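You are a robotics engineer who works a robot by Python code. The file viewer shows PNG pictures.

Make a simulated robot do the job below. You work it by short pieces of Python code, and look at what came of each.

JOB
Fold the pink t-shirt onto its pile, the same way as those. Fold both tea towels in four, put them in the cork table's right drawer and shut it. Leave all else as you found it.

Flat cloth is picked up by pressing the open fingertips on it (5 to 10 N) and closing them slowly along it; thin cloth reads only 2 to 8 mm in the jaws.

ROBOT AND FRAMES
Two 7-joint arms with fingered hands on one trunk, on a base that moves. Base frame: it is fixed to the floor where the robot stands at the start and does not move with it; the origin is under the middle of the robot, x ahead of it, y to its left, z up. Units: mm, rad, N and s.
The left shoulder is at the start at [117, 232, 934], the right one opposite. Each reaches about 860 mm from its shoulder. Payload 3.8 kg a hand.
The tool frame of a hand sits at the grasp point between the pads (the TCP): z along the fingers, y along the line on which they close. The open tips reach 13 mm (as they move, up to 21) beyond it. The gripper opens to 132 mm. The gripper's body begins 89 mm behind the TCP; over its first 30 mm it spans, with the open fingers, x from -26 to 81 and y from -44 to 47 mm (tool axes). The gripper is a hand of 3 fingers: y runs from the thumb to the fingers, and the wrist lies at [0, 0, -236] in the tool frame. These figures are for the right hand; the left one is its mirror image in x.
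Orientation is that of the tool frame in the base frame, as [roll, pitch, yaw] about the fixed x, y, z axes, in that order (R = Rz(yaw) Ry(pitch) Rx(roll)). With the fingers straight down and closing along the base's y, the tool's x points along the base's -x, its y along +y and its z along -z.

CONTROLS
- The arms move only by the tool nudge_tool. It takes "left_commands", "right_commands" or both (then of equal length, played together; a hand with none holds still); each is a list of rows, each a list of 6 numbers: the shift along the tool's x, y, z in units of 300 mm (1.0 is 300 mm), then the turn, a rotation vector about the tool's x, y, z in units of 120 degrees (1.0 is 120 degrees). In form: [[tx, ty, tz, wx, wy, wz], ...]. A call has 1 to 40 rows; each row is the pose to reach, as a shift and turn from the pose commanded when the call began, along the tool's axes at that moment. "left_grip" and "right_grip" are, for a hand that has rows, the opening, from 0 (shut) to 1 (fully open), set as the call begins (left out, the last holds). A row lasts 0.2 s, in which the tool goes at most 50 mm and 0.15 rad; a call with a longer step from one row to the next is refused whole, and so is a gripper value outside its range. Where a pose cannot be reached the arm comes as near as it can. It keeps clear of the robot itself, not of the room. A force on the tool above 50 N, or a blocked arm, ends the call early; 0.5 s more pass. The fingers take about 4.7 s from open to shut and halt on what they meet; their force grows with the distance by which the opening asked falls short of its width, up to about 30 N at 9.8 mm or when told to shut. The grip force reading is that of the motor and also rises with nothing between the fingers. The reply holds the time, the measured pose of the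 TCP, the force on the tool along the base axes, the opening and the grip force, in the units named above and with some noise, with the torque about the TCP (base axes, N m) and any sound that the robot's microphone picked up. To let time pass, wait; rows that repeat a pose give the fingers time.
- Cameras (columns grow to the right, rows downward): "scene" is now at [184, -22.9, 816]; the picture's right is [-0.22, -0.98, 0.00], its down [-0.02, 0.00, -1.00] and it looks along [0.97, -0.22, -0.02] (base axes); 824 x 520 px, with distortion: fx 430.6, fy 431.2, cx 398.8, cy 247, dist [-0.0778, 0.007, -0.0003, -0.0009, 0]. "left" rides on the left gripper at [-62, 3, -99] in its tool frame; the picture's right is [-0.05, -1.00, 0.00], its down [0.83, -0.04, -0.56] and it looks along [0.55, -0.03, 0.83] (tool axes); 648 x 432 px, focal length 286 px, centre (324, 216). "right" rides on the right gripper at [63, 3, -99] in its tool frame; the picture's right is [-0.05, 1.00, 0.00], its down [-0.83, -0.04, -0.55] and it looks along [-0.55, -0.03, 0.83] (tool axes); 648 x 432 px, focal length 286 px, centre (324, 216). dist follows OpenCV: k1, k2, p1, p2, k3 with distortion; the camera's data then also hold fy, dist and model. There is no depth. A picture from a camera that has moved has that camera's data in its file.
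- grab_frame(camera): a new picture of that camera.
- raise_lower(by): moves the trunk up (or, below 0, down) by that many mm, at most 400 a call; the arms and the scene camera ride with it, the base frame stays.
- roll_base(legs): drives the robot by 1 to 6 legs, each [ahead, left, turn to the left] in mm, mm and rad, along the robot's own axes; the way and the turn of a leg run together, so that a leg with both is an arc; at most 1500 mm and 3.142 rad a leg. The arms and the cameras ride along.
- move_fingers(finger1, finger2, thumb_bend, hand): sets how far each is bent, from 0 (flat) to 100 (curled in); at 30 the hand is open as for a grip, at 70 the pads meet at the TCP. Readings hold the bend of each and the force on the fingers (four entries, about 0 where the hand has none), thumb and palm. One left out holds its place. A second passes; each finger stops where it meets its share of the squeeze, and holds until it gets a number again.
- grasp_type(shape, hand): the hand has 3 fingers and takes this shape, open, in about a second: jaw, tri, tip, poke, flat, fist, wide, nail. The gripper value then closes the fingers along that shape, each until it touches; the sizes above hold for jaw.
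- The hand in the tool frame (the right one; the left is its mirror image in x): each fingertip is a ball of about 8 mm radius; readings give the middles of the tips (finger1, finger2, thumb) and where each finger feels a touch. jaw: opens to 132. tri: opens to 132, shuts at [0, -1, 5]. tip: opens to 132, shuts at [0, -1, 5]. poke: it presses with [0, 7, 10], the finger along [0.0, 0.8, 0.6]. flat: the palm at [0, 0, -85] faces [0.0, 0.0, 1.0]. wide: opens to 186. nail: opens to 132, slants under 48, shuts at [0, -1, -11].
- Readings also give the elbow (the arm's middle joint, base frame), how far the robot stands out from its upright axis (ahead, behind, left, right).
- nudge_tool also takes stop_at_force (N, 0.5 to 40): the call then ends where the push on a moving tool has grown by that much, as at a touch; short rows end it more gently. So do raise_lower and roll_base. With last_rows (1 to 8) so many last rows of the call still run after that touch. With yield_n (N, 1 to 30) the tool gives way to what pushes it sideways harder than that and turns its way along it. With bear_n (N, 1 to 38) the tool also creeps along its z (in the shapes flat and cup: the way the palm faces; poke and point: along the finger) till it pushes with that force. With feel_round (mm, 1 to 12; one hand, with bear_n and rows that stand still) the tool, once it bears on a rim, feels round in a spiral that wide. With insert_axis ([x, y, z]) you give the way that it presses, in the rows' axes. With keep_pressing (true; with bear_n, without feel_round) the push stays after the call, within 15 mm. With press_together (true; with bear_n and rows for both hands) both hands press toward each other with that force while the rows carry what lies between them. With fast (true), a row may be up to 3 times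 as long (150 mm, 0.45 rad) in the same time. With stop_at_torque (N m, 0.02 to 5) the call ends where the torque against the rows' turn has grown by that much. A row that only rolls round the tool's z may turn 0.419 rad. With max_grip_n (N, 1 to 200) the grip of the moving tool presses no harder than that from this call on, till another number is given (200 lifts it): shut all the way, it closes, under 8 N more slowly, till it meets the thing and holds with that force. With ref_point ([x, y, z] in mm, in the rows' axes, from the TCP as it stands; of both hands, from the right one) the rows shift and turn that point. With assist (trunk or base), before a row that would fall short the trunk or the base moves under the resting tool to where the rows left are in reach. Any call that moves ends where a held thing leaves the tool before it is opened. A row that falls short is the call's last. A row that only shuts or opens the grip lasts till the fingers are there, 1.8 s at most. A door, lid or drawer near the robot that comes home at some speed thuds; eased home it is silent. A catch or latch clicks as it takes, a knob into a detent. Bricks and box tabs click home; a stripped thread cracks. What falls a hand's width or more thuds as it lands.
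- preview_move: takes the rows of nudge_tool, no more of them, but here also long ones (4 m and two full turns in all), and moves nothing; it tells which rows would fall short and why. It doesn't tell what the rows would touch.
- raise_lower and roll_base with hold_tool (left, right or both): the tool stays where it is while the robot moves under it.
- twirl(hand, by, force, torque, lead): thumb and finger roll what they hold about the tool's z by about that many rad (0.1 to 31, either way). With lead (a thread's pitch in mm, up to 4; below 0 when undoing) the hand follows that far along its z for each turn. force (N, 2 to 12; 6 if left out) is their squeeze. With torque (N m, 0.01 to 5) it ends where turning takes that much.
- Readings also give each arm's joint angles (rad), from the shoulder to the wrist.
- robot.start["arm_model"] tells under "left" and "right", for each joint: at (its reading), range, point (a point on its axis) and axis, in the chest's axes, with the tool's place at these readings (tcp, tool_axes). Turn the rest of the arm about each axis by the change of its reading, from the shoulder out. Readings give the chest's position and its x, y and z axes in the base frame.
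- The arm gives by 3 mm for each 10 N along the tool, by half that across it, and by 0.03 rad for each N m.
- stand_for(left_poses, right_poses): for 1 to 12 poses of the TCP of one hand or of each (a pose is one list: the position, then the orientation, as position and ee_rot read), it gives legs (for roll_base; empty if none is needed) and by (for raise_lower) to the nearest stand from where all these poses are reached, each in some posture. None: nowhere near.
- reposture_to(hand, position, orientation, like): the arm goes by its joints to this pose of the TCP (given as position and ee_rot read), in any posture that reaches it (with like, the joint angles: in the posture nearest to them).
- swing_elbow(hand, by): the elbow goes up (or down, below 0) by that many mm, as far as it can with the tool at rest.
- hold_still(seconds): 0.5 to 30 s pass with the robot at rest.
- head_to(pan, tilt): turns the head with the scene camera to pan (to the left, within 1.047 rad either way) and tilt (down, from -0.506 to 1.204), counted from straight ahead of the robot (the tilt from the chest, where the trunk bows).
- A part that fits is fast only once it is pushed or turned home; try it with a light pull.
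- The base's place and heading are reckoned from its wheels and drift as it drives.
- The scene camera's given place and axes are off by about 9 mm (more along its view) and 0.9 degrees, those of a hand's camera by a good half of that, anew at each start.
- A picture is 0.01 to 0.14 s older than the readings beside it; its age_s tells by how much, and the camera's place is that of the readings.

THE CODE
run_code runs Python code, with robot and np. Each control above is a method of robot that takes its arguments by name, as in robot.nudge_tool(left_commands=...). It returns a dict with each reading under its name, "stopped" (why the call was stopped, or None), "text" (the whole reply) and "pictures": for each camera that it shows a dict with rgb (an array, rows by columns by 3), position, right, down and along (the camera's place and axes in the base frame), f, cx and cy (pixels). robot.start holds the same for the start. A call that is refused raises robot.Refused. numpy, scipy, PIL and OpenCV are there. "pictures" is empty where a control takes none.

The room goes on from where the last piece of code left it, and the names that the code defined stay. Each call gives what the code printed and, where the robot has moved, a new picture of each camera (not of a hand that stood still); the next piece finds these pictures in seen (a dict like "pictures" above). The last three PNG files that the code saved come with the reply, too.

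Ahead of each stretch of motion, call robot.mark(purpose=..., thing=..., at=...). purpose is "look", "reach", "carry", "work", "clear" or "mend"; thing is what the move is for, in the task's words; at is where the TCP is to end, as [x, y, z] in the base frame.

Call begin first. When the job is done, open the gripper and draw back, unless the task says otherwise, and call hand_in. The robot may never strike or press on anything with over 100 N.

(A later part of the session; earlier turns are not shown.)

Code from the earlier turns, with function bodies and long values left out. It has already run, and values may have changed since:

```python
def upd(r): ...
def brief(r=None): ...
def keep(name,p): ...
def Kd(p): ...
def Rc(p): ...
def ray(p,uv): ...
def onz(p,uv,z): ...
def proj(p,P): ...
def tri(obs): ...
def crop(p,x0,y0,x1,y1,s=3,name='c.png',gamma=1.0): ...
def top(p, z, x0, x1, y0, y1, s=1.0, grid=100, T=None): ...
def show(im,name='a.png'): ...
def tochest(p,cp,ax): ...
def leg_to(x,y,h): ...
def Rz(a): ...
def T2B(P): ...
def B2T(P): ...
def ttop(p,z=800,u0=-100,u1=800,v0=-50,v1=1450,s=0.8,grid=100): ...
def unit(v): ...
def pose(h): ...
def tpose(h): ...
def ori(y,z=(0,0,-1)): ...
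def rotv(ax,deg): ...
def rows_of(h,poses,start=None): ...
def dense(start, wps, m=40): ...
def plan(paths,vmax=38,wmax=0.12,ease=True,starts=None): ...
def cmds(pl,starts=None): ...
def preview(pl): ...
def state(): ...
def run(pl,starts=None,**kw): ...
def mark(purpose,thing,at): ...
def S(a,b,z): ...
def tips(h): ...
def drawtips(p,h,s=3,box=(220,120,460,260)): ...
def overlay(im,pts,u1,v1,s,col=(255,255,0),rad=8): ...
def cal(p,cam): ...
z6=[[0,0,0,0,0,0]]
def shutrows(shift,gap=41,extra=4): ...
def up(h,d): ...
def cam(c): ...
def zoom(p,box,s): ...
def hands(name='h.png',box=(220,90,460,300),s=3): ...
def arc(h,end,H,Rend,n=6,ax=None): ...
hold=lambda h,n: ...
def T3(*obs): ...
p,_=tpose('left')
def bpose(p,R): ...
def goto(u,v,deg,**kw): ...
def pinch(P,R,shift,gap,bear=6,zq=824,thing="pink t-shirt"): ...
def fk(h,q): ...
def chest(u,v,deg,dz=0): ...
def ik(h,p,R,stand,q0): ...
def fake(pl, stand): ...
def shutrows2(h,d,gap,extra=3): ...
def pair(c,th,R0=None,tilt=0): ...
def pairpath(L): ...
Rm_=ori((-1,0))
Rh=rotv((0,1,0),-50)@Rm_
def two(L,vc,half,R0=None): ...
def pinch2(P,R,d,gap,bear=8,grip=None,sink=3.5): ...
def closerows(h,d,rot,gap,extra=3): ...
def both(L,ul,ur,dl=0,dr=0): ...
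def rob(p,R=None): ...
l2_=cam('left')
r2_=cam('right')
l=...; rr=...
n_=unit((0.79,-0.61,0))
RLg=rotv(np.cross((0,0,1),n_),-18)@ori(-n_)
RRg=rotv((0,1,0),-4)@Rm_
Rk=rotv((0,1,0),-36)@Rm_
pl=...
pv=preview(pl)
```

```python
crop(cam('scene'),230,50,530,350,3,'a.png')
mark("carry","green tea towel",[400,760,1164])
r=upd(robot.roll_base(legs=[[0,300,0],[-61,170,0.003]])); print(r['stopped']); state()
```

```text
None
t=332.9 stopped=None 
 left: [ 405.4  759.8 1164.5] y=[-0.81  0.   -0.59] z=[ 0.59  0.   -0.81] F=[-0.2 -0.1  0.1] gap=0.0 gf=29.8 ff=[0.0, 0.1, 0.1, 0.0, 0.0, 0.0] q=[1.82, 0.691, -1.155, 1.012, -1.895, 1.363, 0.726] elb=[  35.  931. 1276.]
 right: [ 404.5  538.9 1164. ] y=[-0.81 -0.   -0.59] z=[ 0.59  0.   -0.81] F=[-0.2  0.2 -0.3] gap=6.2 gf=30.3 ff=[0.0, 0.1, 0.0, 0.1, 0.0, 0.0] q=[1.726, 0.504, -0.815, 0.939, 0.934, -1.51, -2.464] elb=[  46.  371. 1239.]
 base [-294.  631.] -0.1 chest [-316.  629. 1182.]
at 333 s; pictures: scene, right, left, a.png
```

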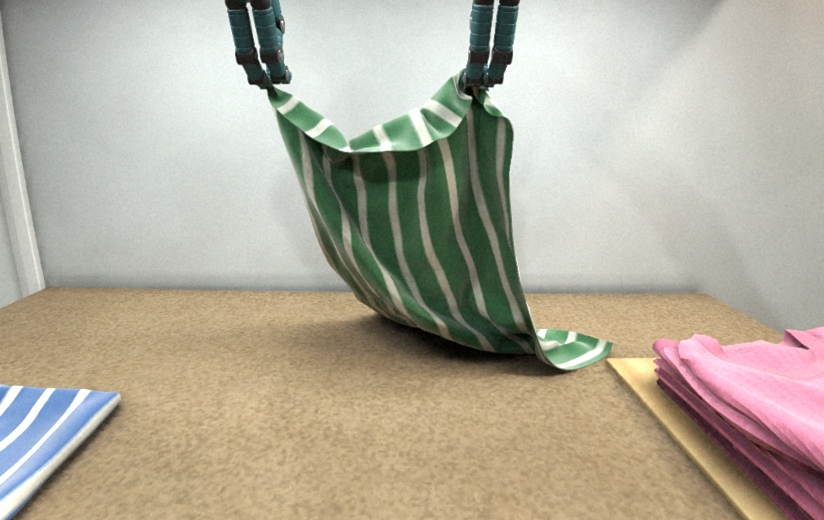

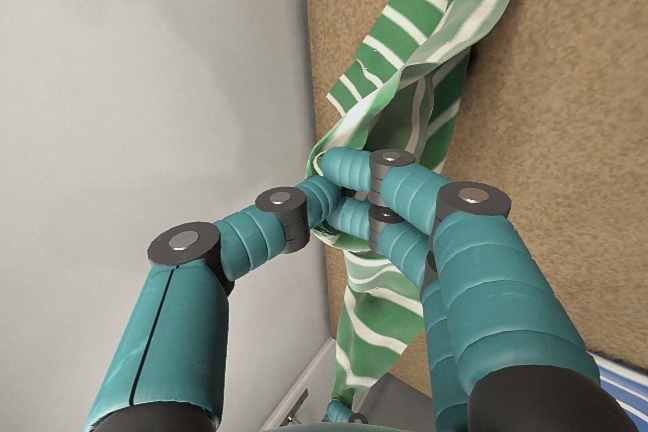

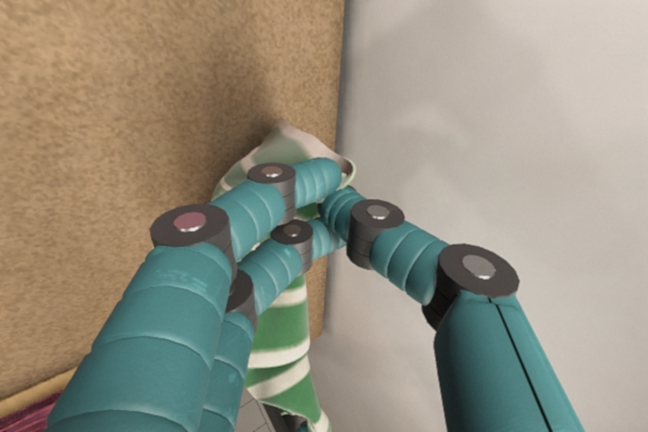

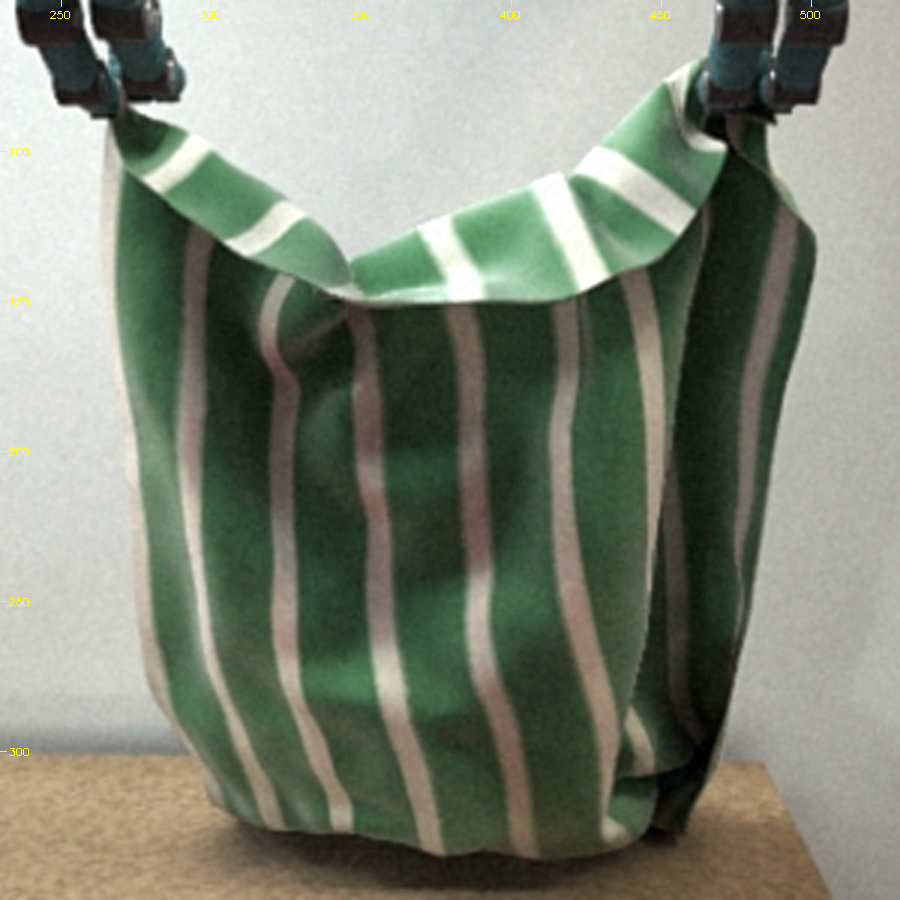

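```python
pl=plan({'left':[(np.array([320,785,1245.]),rotv((0,1,0),-42)@Rm_),(np.array([190,795,1385.]),Rh)],'right':[(np.array([320,535,1245.]),rotv((0,1,0),-42)@Rm_),(np.array([190,527,1385.]),Rh)]},vmax=22,wmax=0.09)
pv=preview(pl)
if 'every row' in pv['text']:
    r=run(pl); state(); upd(robot.head_to(pan=0,tilt=0.0))
    s=cam('scene'); l=cam('left'); rr=cam('right')
```

```text
every row is in reach
left fingertips at the last pose, as now bent (base frame): [[1296.0, 248.0, 1379.0], [1290.0, 225.0, 1387.0], [1294.0, 236.0, 1387.0]]
right fingertips at the last pose, as now bent (base frame): [[1187.0, -23.0, 1379.0], [1195.0, 0.0, 1378.0], [1194.0, -13.0, 1388.0]]
left joints allow a turn about the tool's z of: [4.014, -1.92]
right joints allow a turn about the tool's z of: [5.061, -1.047]
stops so far: 2
t=337.7 stopped=None 
 left: [ 190.1  794.9 1385.1] y=[-0.64 -0.   -0.76] z=[ 0.76  0.   -0.64] F=[-0.6 -0.1  0.1] gap=0.0 gf=29.9 ff=[0.1, 0.0, 0.1, 0.0, 0.0, 0.1] q=[2.1, 1.138, -0.935, 1.761, -1.733, 1.763, 1.063] elb=[ -60. 1037. 1375.]
 right: [ 189.6  526.7 1384.9] y=[-0.65  0.   -0.76] z=[ 0.76 -0.   -0.65] F=[ 0.  -0.1 -0.5] gap=6.2 gf=30.1 ff=[0.1, 0.0, 0.0, 0.0, 0.0, 0.0] q=[2.161, 0.962, -0.972, 1.691, 1.368, -1.794, -1.984] elb=[ -38.  273. 1389.]
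 base [-294.  631.] -0.1 chest [-317.  629. 1183.]
at 340 s; pictures: scene, right, left
```

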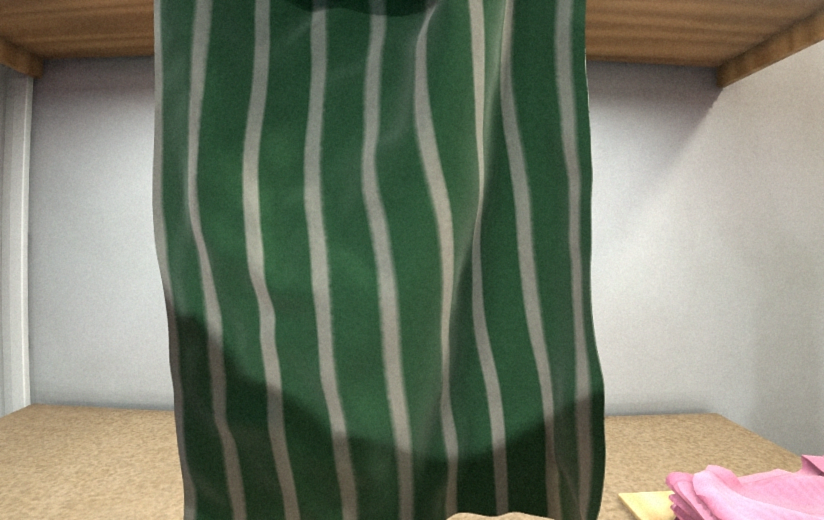

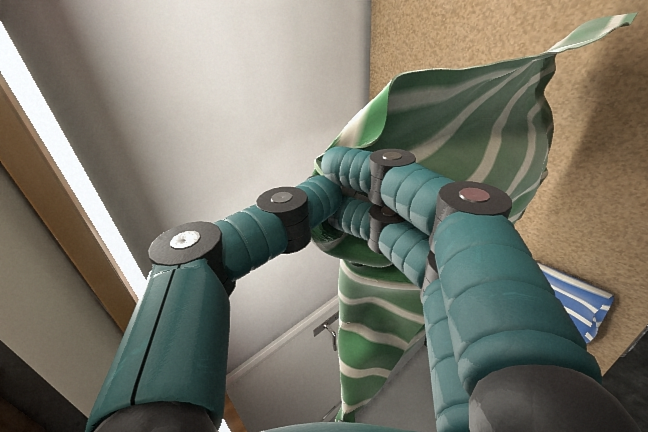

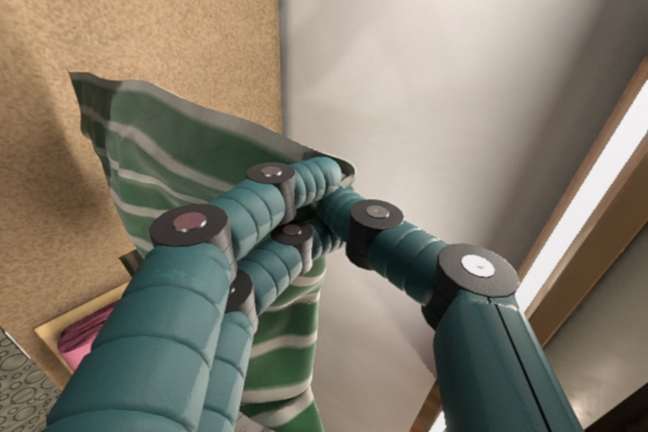

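```python
pl=plan({'left':[(np.array([150,806,1385.]),Rh)],'right':[(np.array([150,511,1385.]),Rh)]},vmax=10)
r=run(pl); state(); upd(robot.head_to(pan=0,tilt=-0.5)); show(cam('scene')['rgb'],'a.png'); upd(robot.head_to(pan=0,tilt=0.7))
```

```text
left joints allow a turn about the tool's z of: [4.014, -1.92]
right joints allow a turn about the tool's z of: [4.887, -1.047]
stops so far: 2
t=343.6 stopped=None 
 left: [ 149.9  806.2 1384.7] y=[-0.64  0.   -0.77] z=[ 0.77 -0.   -0.64] F=[-0.2  0.   0.2] gap=0.0 gf=30.0 ff=[0.0, 0.0, 0.0, 0.0, 0.1, 0.1] q=[2.185, 1.244, -0.974, 1.887, -1.623, 1.763, 1.129] elb=[ -87. 1058. 1385.]
 right: [ 150.3  511.  1385.5] y=[-0.64 -0.   -0.77] z=[ 0.77  0.   -0.64] F=[ 0.2 -0.  -0.6] gap=6.0 gf=29.8 ff=[0.1, 0.1, 0.0, 0.1, 0.0, 0.1] q=[2.227, 1.07, -0.99, 1.833, 1.473, -1.799, -1.915] elb=[ -61.  246. 1399.]
 base [-294.  631.] -0.1 chest [-314.  629. 1182.]
at 347 s; pictures: scene, right, left, a.png
```

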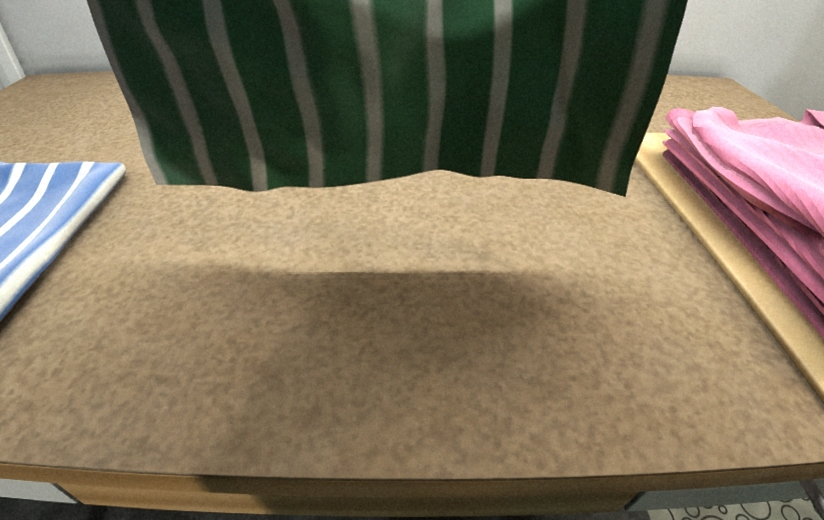

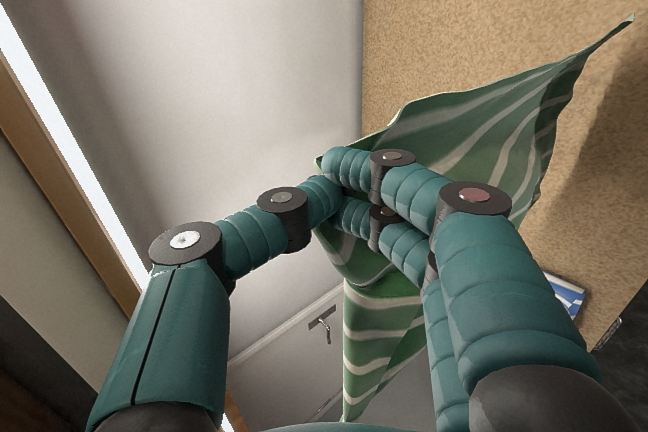

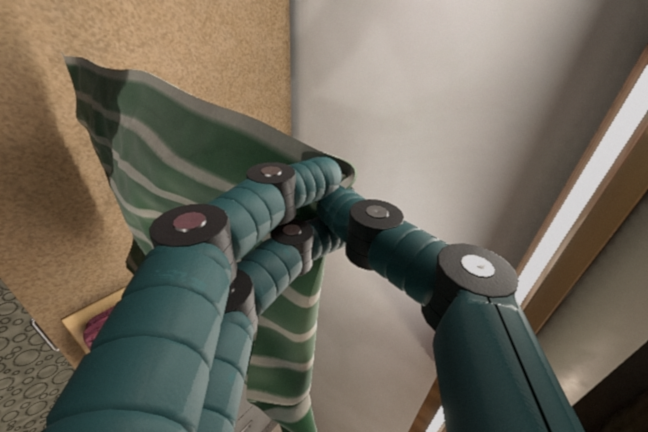

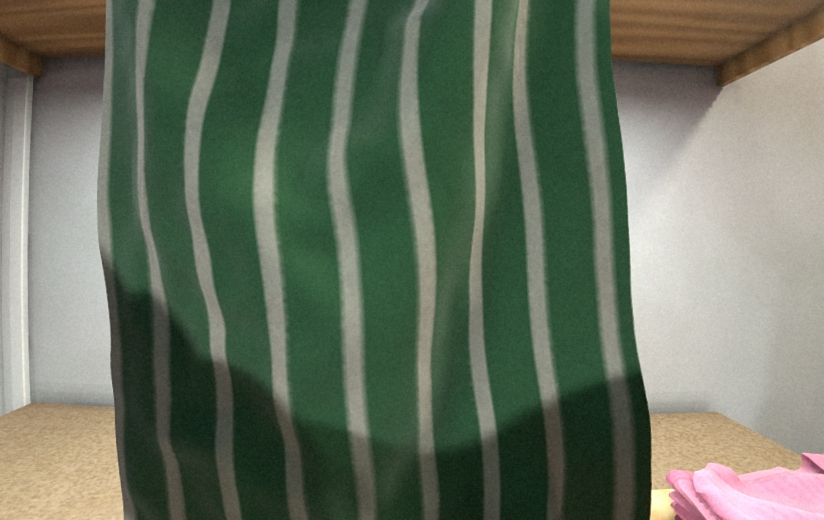

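```python
s=cam('scene'); l=cam('left'); rr=cam('right')
bl=T3((s,(157,184)),(l,(65,57))); br=T3((s,(626,196)),(rr,(633,15))); print(bl,br)
zb=(bl[0][2]+br[0][2])/2; dz=(1385-zb)-517; print('longer than blue by',dz)
if abs(dz)<25:
    L1=[(5,1345+dz,-45)]
    L2=[(45,1314+dz,-45),(117,1268+dz,-42),(220,1170+dz,-38),(320,1070+dz,-35),(360,1032+dz,-35)]
    pv=preview(plan(two(L1+L2,650,153),vmax=24))
    if 'every row' in pv['text']:
        mark("work","green tea towel",[360,803,1032])
        r=run(plan(two(L1,650,153),vmax=16)); r=run(plan(two(L2,650,153),vmax=22)); state()
        s=cam('scene'); l=cam('left'); rr=cam('right')
        show(ttop(s,803,-50,450,380,980,1.4,50),'a.png')
```

```text
(array([188.9, 814.3, 867.9]), [3.1, 3.1]) (array([160.6, 463.2, 873.1]), [0.8, 0.8])
longer than blue by -2.5
every row is in reach
left fingertips at the last pose, as now bent (base frame): [[1455.0, 194.0, 1023.0], [1451.0, 170.0, 1030.0], [1455.0, 181.0, 1030.0]]
right fingertips at the last pose, as now bent (base frame): [[1333.0, -111.0, 1024.0], [1341.0, -88.0, 1023.0], [1342.0, -101.0, 1031.0]]
left joints allow a turn about the tool's z of: [4.538, -1.571]
right joints allow a turn about the tool's z of: [4.712, -1.396]
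stops so far: 2
left joints allow a turn about the tool's z of: [4.014, -2.094]
right joints allow a turn about the tool's z of: [6.283, -0.873]
stops so far: 2
t=355.3 stopped=None 
 left: [ 360.   801.6 1028.9] y=[-0.82  0.   -0.57] z=[ 0.57 -0.01 -0.82] F=[-0.3  0.1  0.2] gap=0.0 gf=30.0 ff=[0.1, 0.1, 0.1, 0.0, 0.0, 0.0] q=[1.662, 0.927, -1.391, 1.466, -1.936, 1.129, 1.016] elb=[  12. 1013. 1239.]
 right: [ 360.4  496.9 1029.9] y=[-0.82  0.   -0.58] z=[ 0.58  0.   -0.82] F=[-0.1  0.2 -0.2] gap=6.0 gf=29.4 ff=[0.1, 0.1, 0.0, 0.0, 0.0, 0.0] q=[1.735, 0.829, -1.464, 1.422, 1.223, -1.124, -2.056] elb=[  24.  276. 1250.]
 base [-294.  631.] -0.1 chest [-316.  629. 1182.]
at 356 s; pictures: scene, right, left, a.png
```

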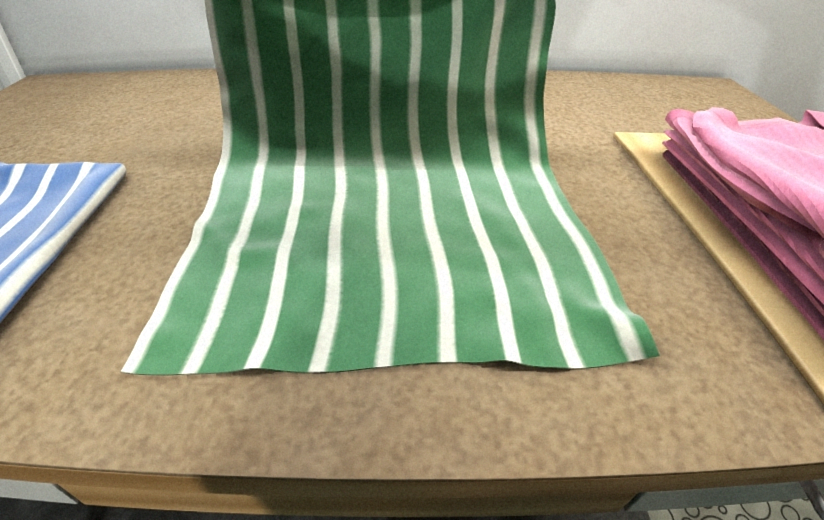

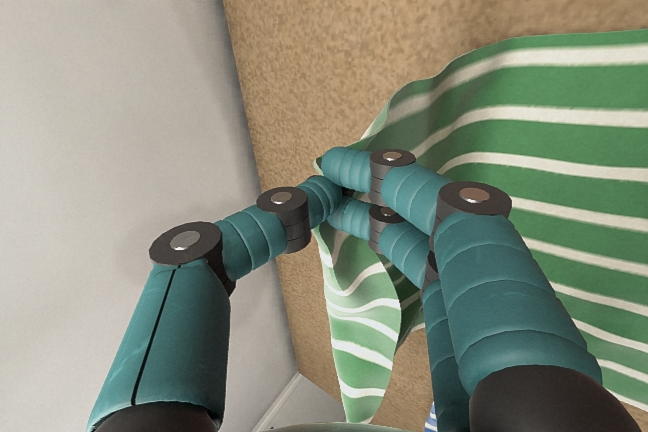

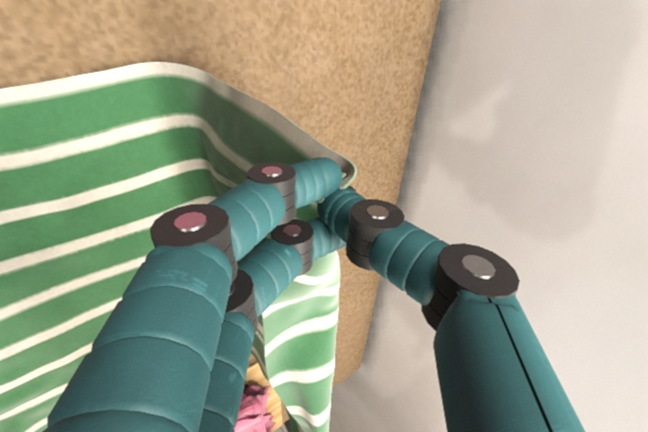

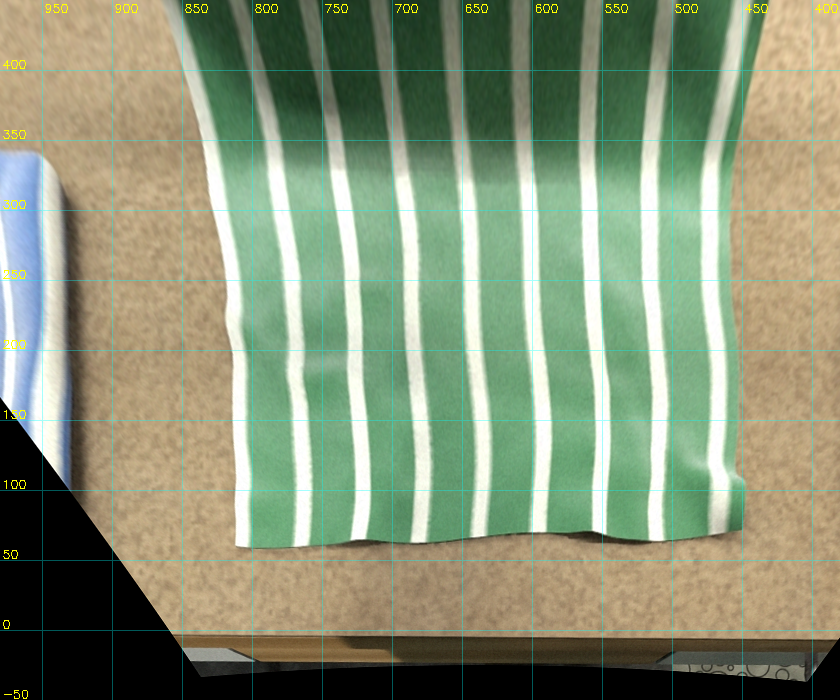

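```python
L3=[(275,1022,-34),(175,965,-32),(105,895,-30),(86,858,-28)]
pl=plan(two(L3,642,154),vmax=22); pv=preview(pl)
if 'every row' in pv['text']:
    mark("work","green tea towel",[84,796,828])
    r=run(pl); state()
    s=cam('scene'); l=cam('left'); rr=cam('right')
    show(ttop(s,805,-50,450,380,980,1.4,50),'a.png')
```

```text
every row is in reach
left fingertips at the last pose, as now bent (base frame): [[1196.0, 288.0, 852.0], [1193.0, 263.0, 858.0], [1197.0, 274.0, 858.0]]
right fingertips at the last pose, as now bent (base frame): [[1073.0, -20.0, 853.0], [1081.0, 2.0, 853.0], [1083.0, -11.0, 861.0]]
left joints allow a turn about the tool's z of: [5.585, -2.094]
right joints allow a turn about the tool's z of: [5.934, -2.618]
stops so far: 2
t=359.9 stopped=None 
 left: [ 85.4 795.8 859.1] y=[-0.88  0.   -0.47] z=[ 0.47 -0.   -0.88] F=[-0.2  0.2  0.3] gap=0.0 gf=30.1 ff=[0.1, 0.0, 0.0, 0.1, 0.1, 0.0] q=[1.354, 1.075, -1.602, 2.377, -2.454, 1.337, 1.787] elb=[ -29. 1077. 1169.]
 right: [ 85.4 488.4 859.4] y=[-0.88  0.   -0.47] z=[ 0.47  0.   -0.88] F=[-0.1  0.1 -0.2] gap=5.8 gf=30.0 ff=[0.1, 0.1, 0.1, 0.1, 0.0, 0.0] q=[1.443, 0.974, -1.667, 2.347, 0.712, -1.349, -1.269] elb=[  -7.  210. 1176.]
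 base [-294.  631.] -0.1 chest [-316.  629. 1182.]
at 360 s; pictures: scene, right, left, a.png
```

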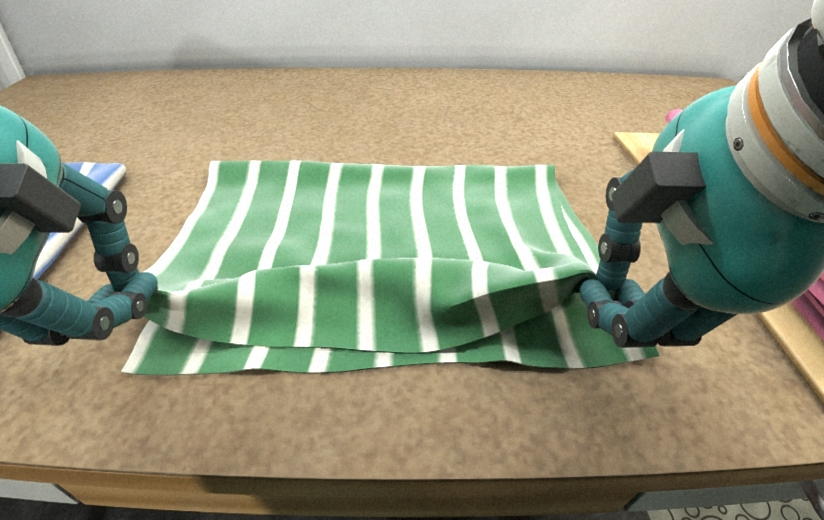

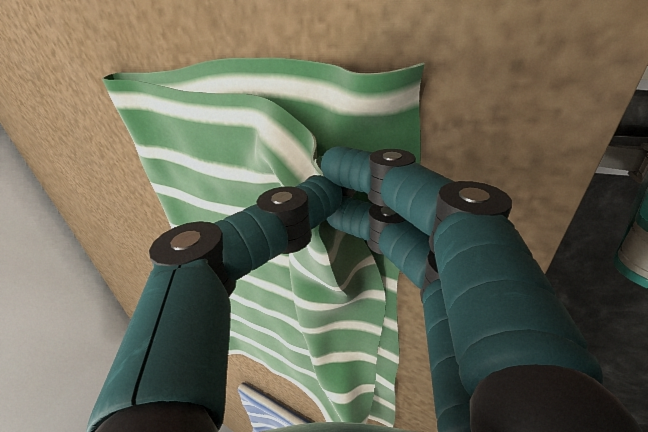

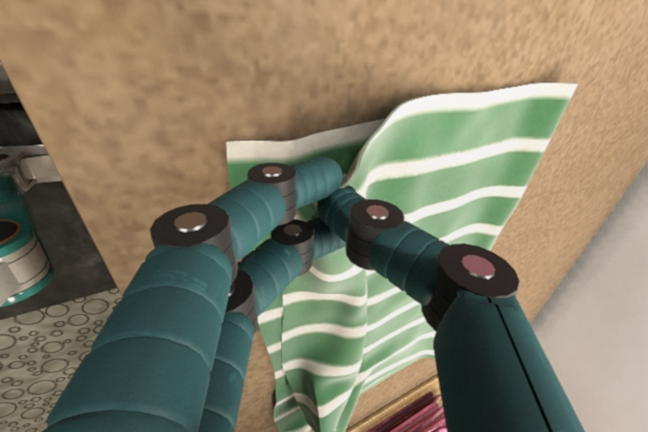

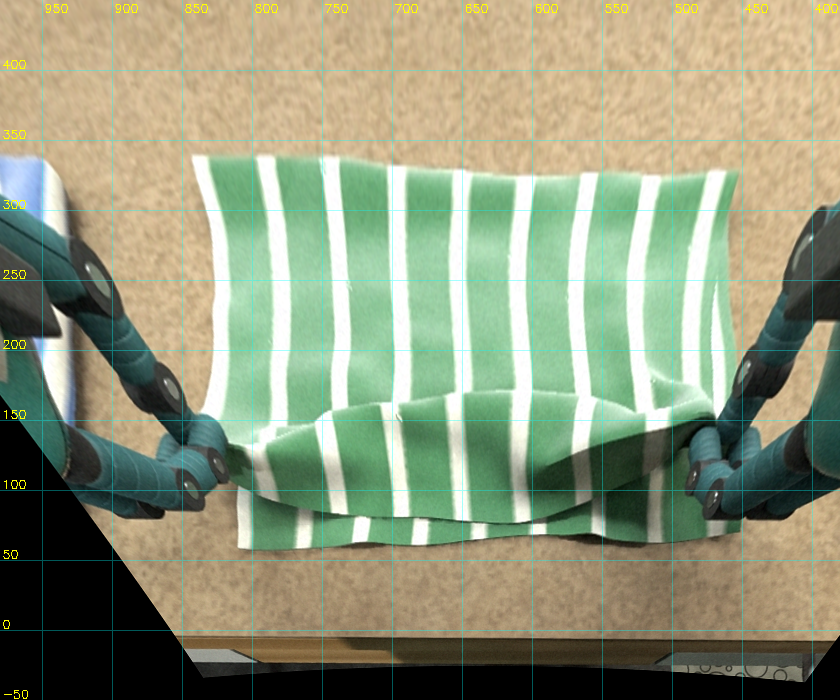

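```python
pl=plan(two([(84,829,-24)],638,156),vmax=9,wmax=0.06); pv=preview(pl)
if 'every row' in pv['text']:
    r=run(pl); show(cam('scene')['rgb'],'b.png'); mark("clear","green tea towel",[90,795,950])
    pl=plan(two([(70,830,-14),(48,838,-4),(42,868,0),(95,950,0)],638,157),vmax=16,wmax=0.08)
    pl={h:hold(h,3)+v for h,v in pl.items()}
    pv=preview(pl)
    if 'every row' in pv['text']:
        r=run(pl,left_grip=0.22,right_grip=0.22); state()
        s=cam('scene'); l=cam('left'); rr=cam('right')
        show(ttop(s,805,-50,450,380,980,1.4,50),'a.png')
```

```text
every row is in reach
left fingertips at the last pose, as now bent (base frame): [[1194.0, 287.0, 822.0], [1191.0, 262.0, 828.0], [1195.0, 273.0, 828.0]]
right fingertips at the last pose, as now bent (base frame): [[1069.0, -26.0, 823.0], [1077.0, -3.0, 823.0], [1080.0, -17.0, 831.0]]
left joints allow a turn about the tool's z of: [5.585, -2.094]
right joints allow a turn about the tool's z of: [5.934, -2.443]
stops so far: 2
every row is in reach
left fingertips at the last pose, as now bent (base frame): [[1202.0, 285.0, 945.0], [1201.0, 259.0, 947.0], [1205.0, 271.0, 947.0]]
right fingertips at the last pose, as now bent (base frame): [[1079.0, -30.0, 947.0], [1087.0, -8.0, 947.0], [1091.0, -22.0, 951.0]]
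left joints allow a turn about the tool's z of: [4.189, -1.745]
right joints allow a turn about the tool's z of: [4.887, -1.047]
stops so far: 2
t=366.8 stopped=None 
 left: [ 95.2 794.8 949.7] y=[-1.    0.    0.01] z=[-0.01 -0.01 -1.  ] F=[-0.4  0.3  0. ] gap=28.8 gf=0.1 ff=[0.0, 0.0, 0.0, 0.1, 0.1, 0.0] q=[1.604, 1.112, -1.435, 2.039, -1.494, 1.375, 1.255] elb=[ -22. 1065. 1241.]
 right: [ 95.8 481.4 949.6] y=[-1.   -0.    0.01] z=[-0.01 -0.01 -1.  ] F=[ 0.  -0.1  0.2] gap=29.0 gf=0.0 ff=[0.0, 0.0, 0.0, 0.0, 0.0, 0.0] q=[1.672, 1.045, -1.497, 2.012, 1.663, -1.353, -1.848] elb=[ -10.  212. 1251.]
 base [-294.  631.] -0.1 chest [-316.  629. 1183.]
at 367 s; pictures: scene, right, left, b.png, a.png
```

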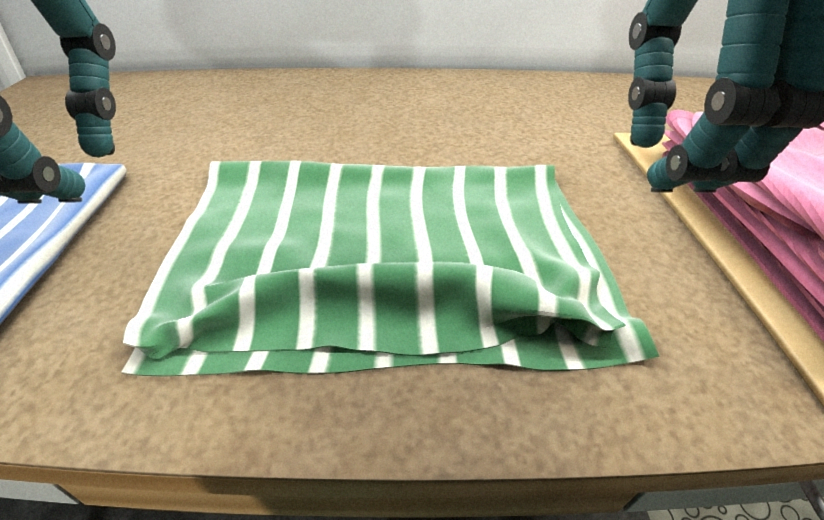

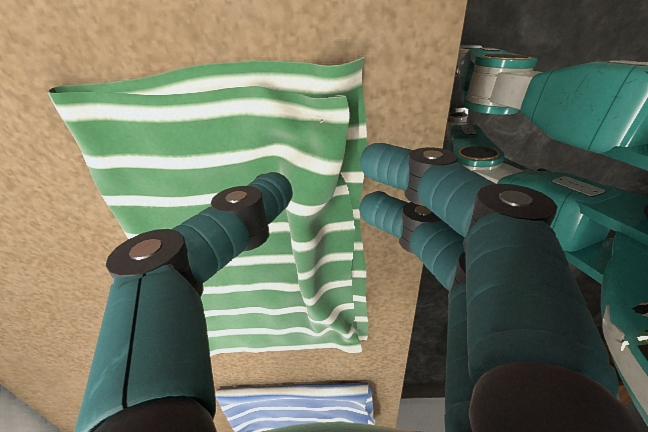

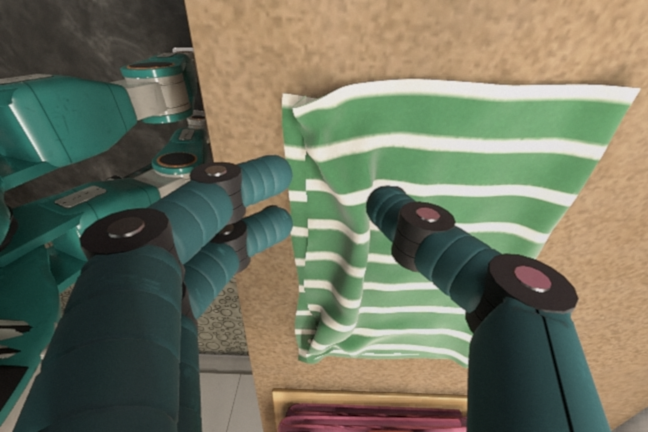

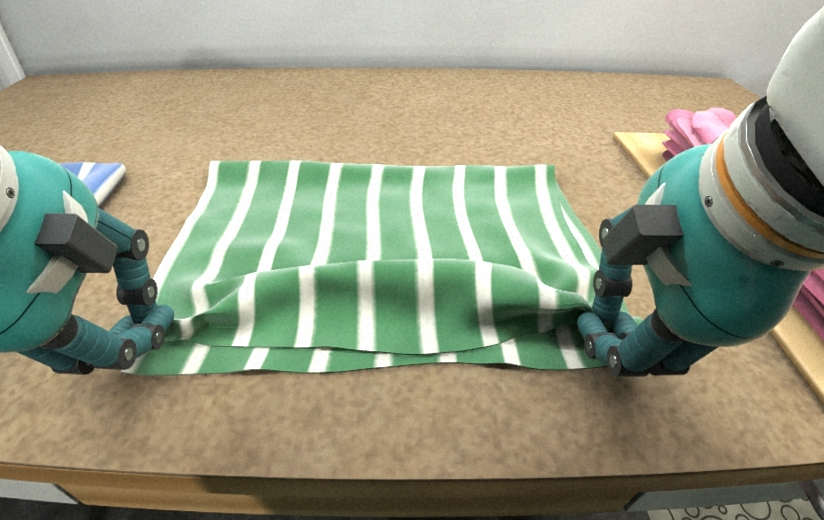

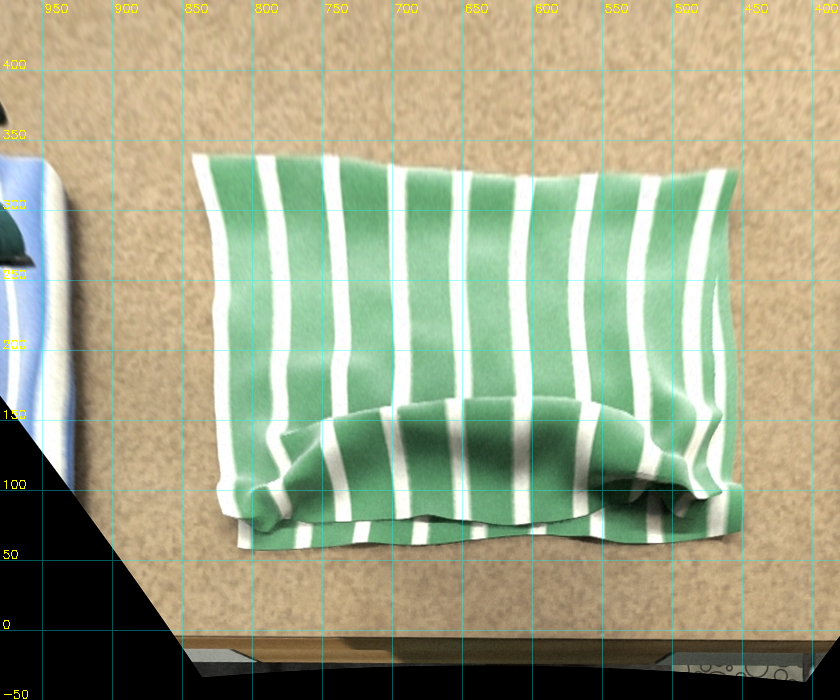

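```python
crop(s,440,240,680,390,5,'b.png')
mark("mend","green tea towel",[66,700,818])
pl=plan({'left':[(np.array([94,705,880.]),Rm_),(np.array([93,700,826.]),Rm_)],'right':[(np.array([104,520,880.]),Rm_),(np.array([106,530,828.]),Rm_)]},vmax=24)
pv=preview(pl)
if 'every row' in pv['text']:
    run(pl,left_grip=0.04,right_grip=0.04)
    upd(robot.nudge_tool(left_commands=z6*6,right_commands=z6*6,bear_n=3)); state(); show(cam('scene')['rgb'],'c.png')
    r=upd(robot.nudge_tool(left_commands=closerows('left',(-27,2,0),(0,0,0),40,1),right_commands=closerows('right',(-32,-6,0),(0,0,0),40,1),bear_n=3)); state()
    pl=plan({'left':[up('left',(5,30,70))],'right':[up('right',(10,-20,70))]},vmax=24); run(pl)
    s=cam('scene'); l=cam('left'); rr=cam('right')
    show(ttop(s,805,-50,450,380,980,1.4,50),'a.png')
```

```text
every row is in reach
left fingertips at the last pose, as now bent (base frame): [[1148.0, 204.0, 820.0], [1140.0, 182.0, 821.0], [1188.0, 176.0, 822.0]]
right fingertips at the last pose, as now bent (base frame): [[1091.0, 18.0, 824.0], [1100.0, 40.0, 824.0], [1138.0, 12.0, 825.0]]
left joints allow a turn about the tool's z of: [4.363, -1.571]
right joints allow a turn about the tool's z of: [5.061, -1.222]
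stops so far: 2
t=370.9 stopped=None 
 left: [ 93.5 701.1 819.6] y=[-1.  0. -0.] z=[ 0.  0. -1.] F=[-0.4  0.2  1.7] gap=4.6 gf=0.1 ff=[0.0, 0.0, 0.1, 0.1, 0.1, 0.1] q=[1.475, 0.721, -1.574, 1.829, -1.752, 1.237, 1.449] elb=[  29.  975. 1159.]
 right: [106.2 530.5 821.9] y=[-1. -0. -0.] z=[ 0.  0. -1.] F=[-0.1 -0.3  0.9] gap=4.4 gf=0.2 ff=[0.0, 0.0, 0.0, 0.0, 0.0, 0.0] q=[1.497, 0.784, -1.613, 1.82, 1.428, -1.192, -1.77] elb=[  22.  266. 1172.]
 base [-294.  631.] -0.1 chest [-316.  629. 1182.]
t=373.2 stopped=None 
 left: [ 66.8 702.6 819.4] y=[-1.  0. -0.] z=[ 0. -0. -1.] F=[ 0.8 -0.5  4.2] gap=5.1 gf=0.1 ff=[0.0, 0.0, 0.0, 0.0, 0.1, 0.0] q=[1.464, 0.74, -1.583, 1.932, -1.796, 1.244, 1.536] elb=[  27.  981. 1157.]
 right: [ 75.  525.5 817. ] y=[-1.  0. -0.] z=[ 0.  0. -1.] F=[2.2 1.1 3.8] gap=4.4 gf=0.0 ff=[0.0, 0.0, 0.1, 0.0, 0.0, 0.0] q=[1.478, 0.817, -1.628, 1.941, 1.365, -1.187, -1.672] elb=[  17.  254. 1169.]
 base [-294.  631.] -0.1 chest [-316.  629. 1182.]
left joints allow a turn about the tool's z of: [4.363, -1.571]
right joints allow a turn about the tool's z of: [4.712, -1.222]
stops so far: 2
at 375 s; pictures: scene, right, left, b.png, c.png, a.png
```

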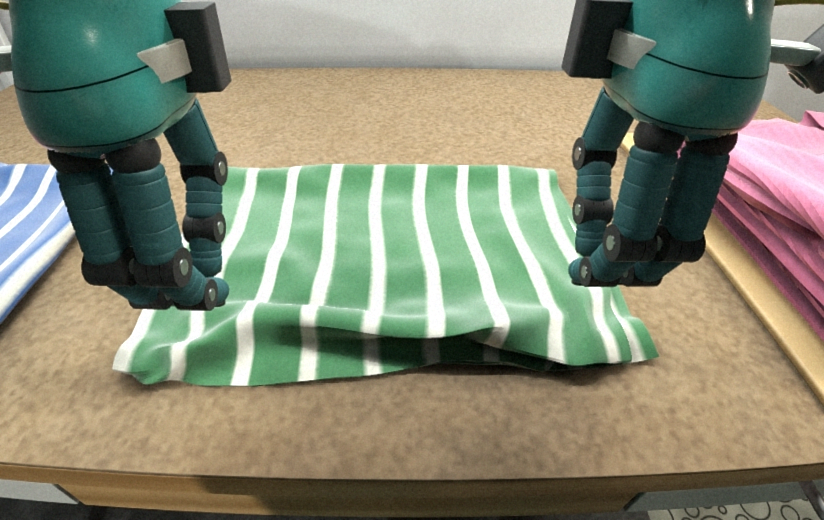

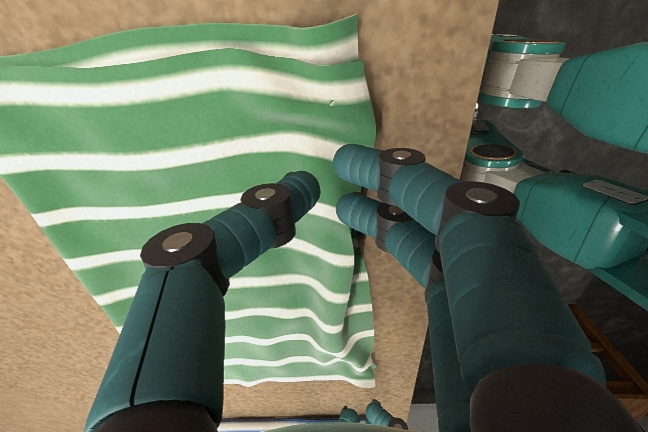

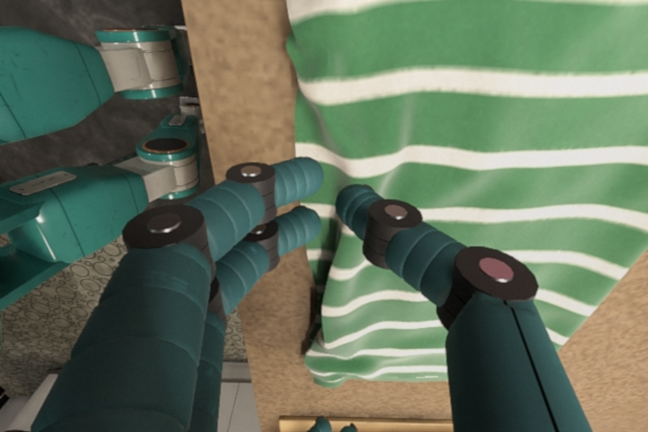

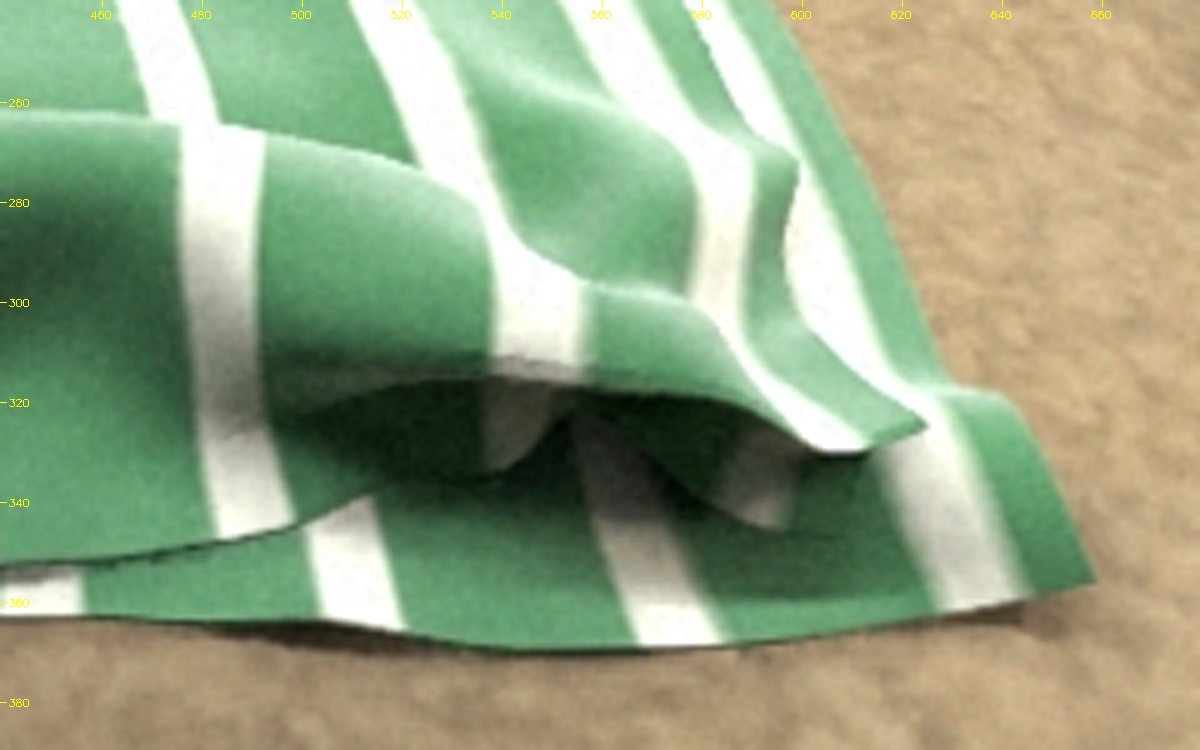

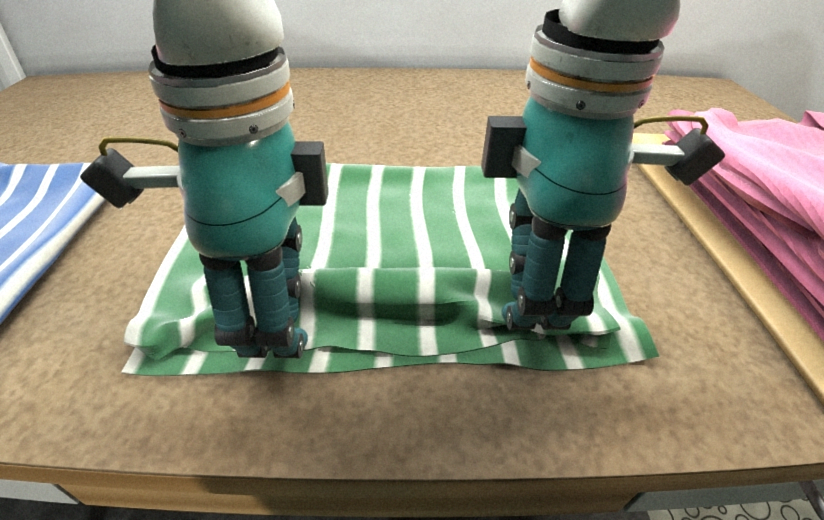

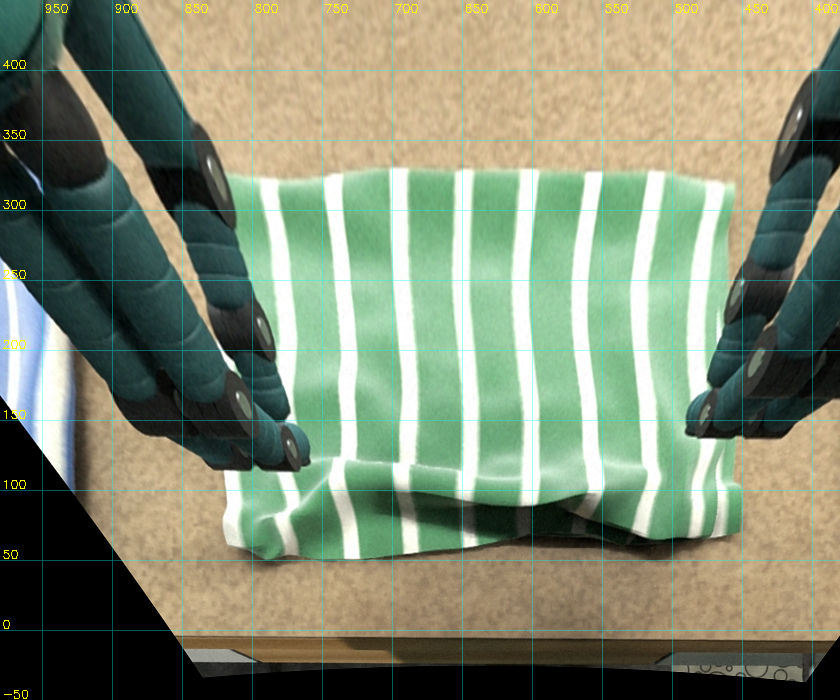

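```python
print(state())
import inspect
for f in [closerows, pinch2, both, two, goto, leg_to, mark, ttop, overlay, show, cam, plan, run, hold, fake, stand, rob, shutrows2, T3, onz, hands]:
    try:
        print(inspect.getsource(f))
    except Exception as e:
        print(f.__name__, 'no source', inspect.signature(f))
p=cam('scene')
show(p['rgb'],'scene_now.png')
```

```text
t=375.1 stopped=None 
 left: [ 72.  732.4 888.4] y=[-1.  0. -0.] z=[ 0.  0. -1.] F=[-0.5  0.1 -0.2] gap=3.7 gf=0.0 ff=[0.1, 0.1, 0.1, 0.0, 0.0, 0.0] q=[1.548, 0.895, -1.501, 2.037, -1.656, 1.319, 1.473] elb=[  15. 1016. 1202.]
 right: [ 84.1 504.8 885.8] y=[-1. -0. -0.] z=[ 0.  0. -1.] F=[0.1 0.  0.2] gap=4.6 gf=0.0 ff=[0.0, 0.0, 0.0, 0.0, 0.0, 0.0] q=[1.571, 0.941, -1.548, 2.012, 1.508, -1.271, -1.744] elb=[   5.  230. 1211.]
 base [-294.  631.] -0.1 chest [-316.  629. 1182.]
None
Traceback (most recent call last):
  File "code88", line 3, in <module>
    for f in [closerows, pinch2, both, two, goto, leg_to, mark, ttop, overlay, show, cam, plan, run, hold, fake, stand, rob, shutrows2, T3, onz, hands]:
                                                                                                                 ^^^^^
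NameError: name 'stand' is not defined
at 375 s; pictures: none, as the robot has not moved
```

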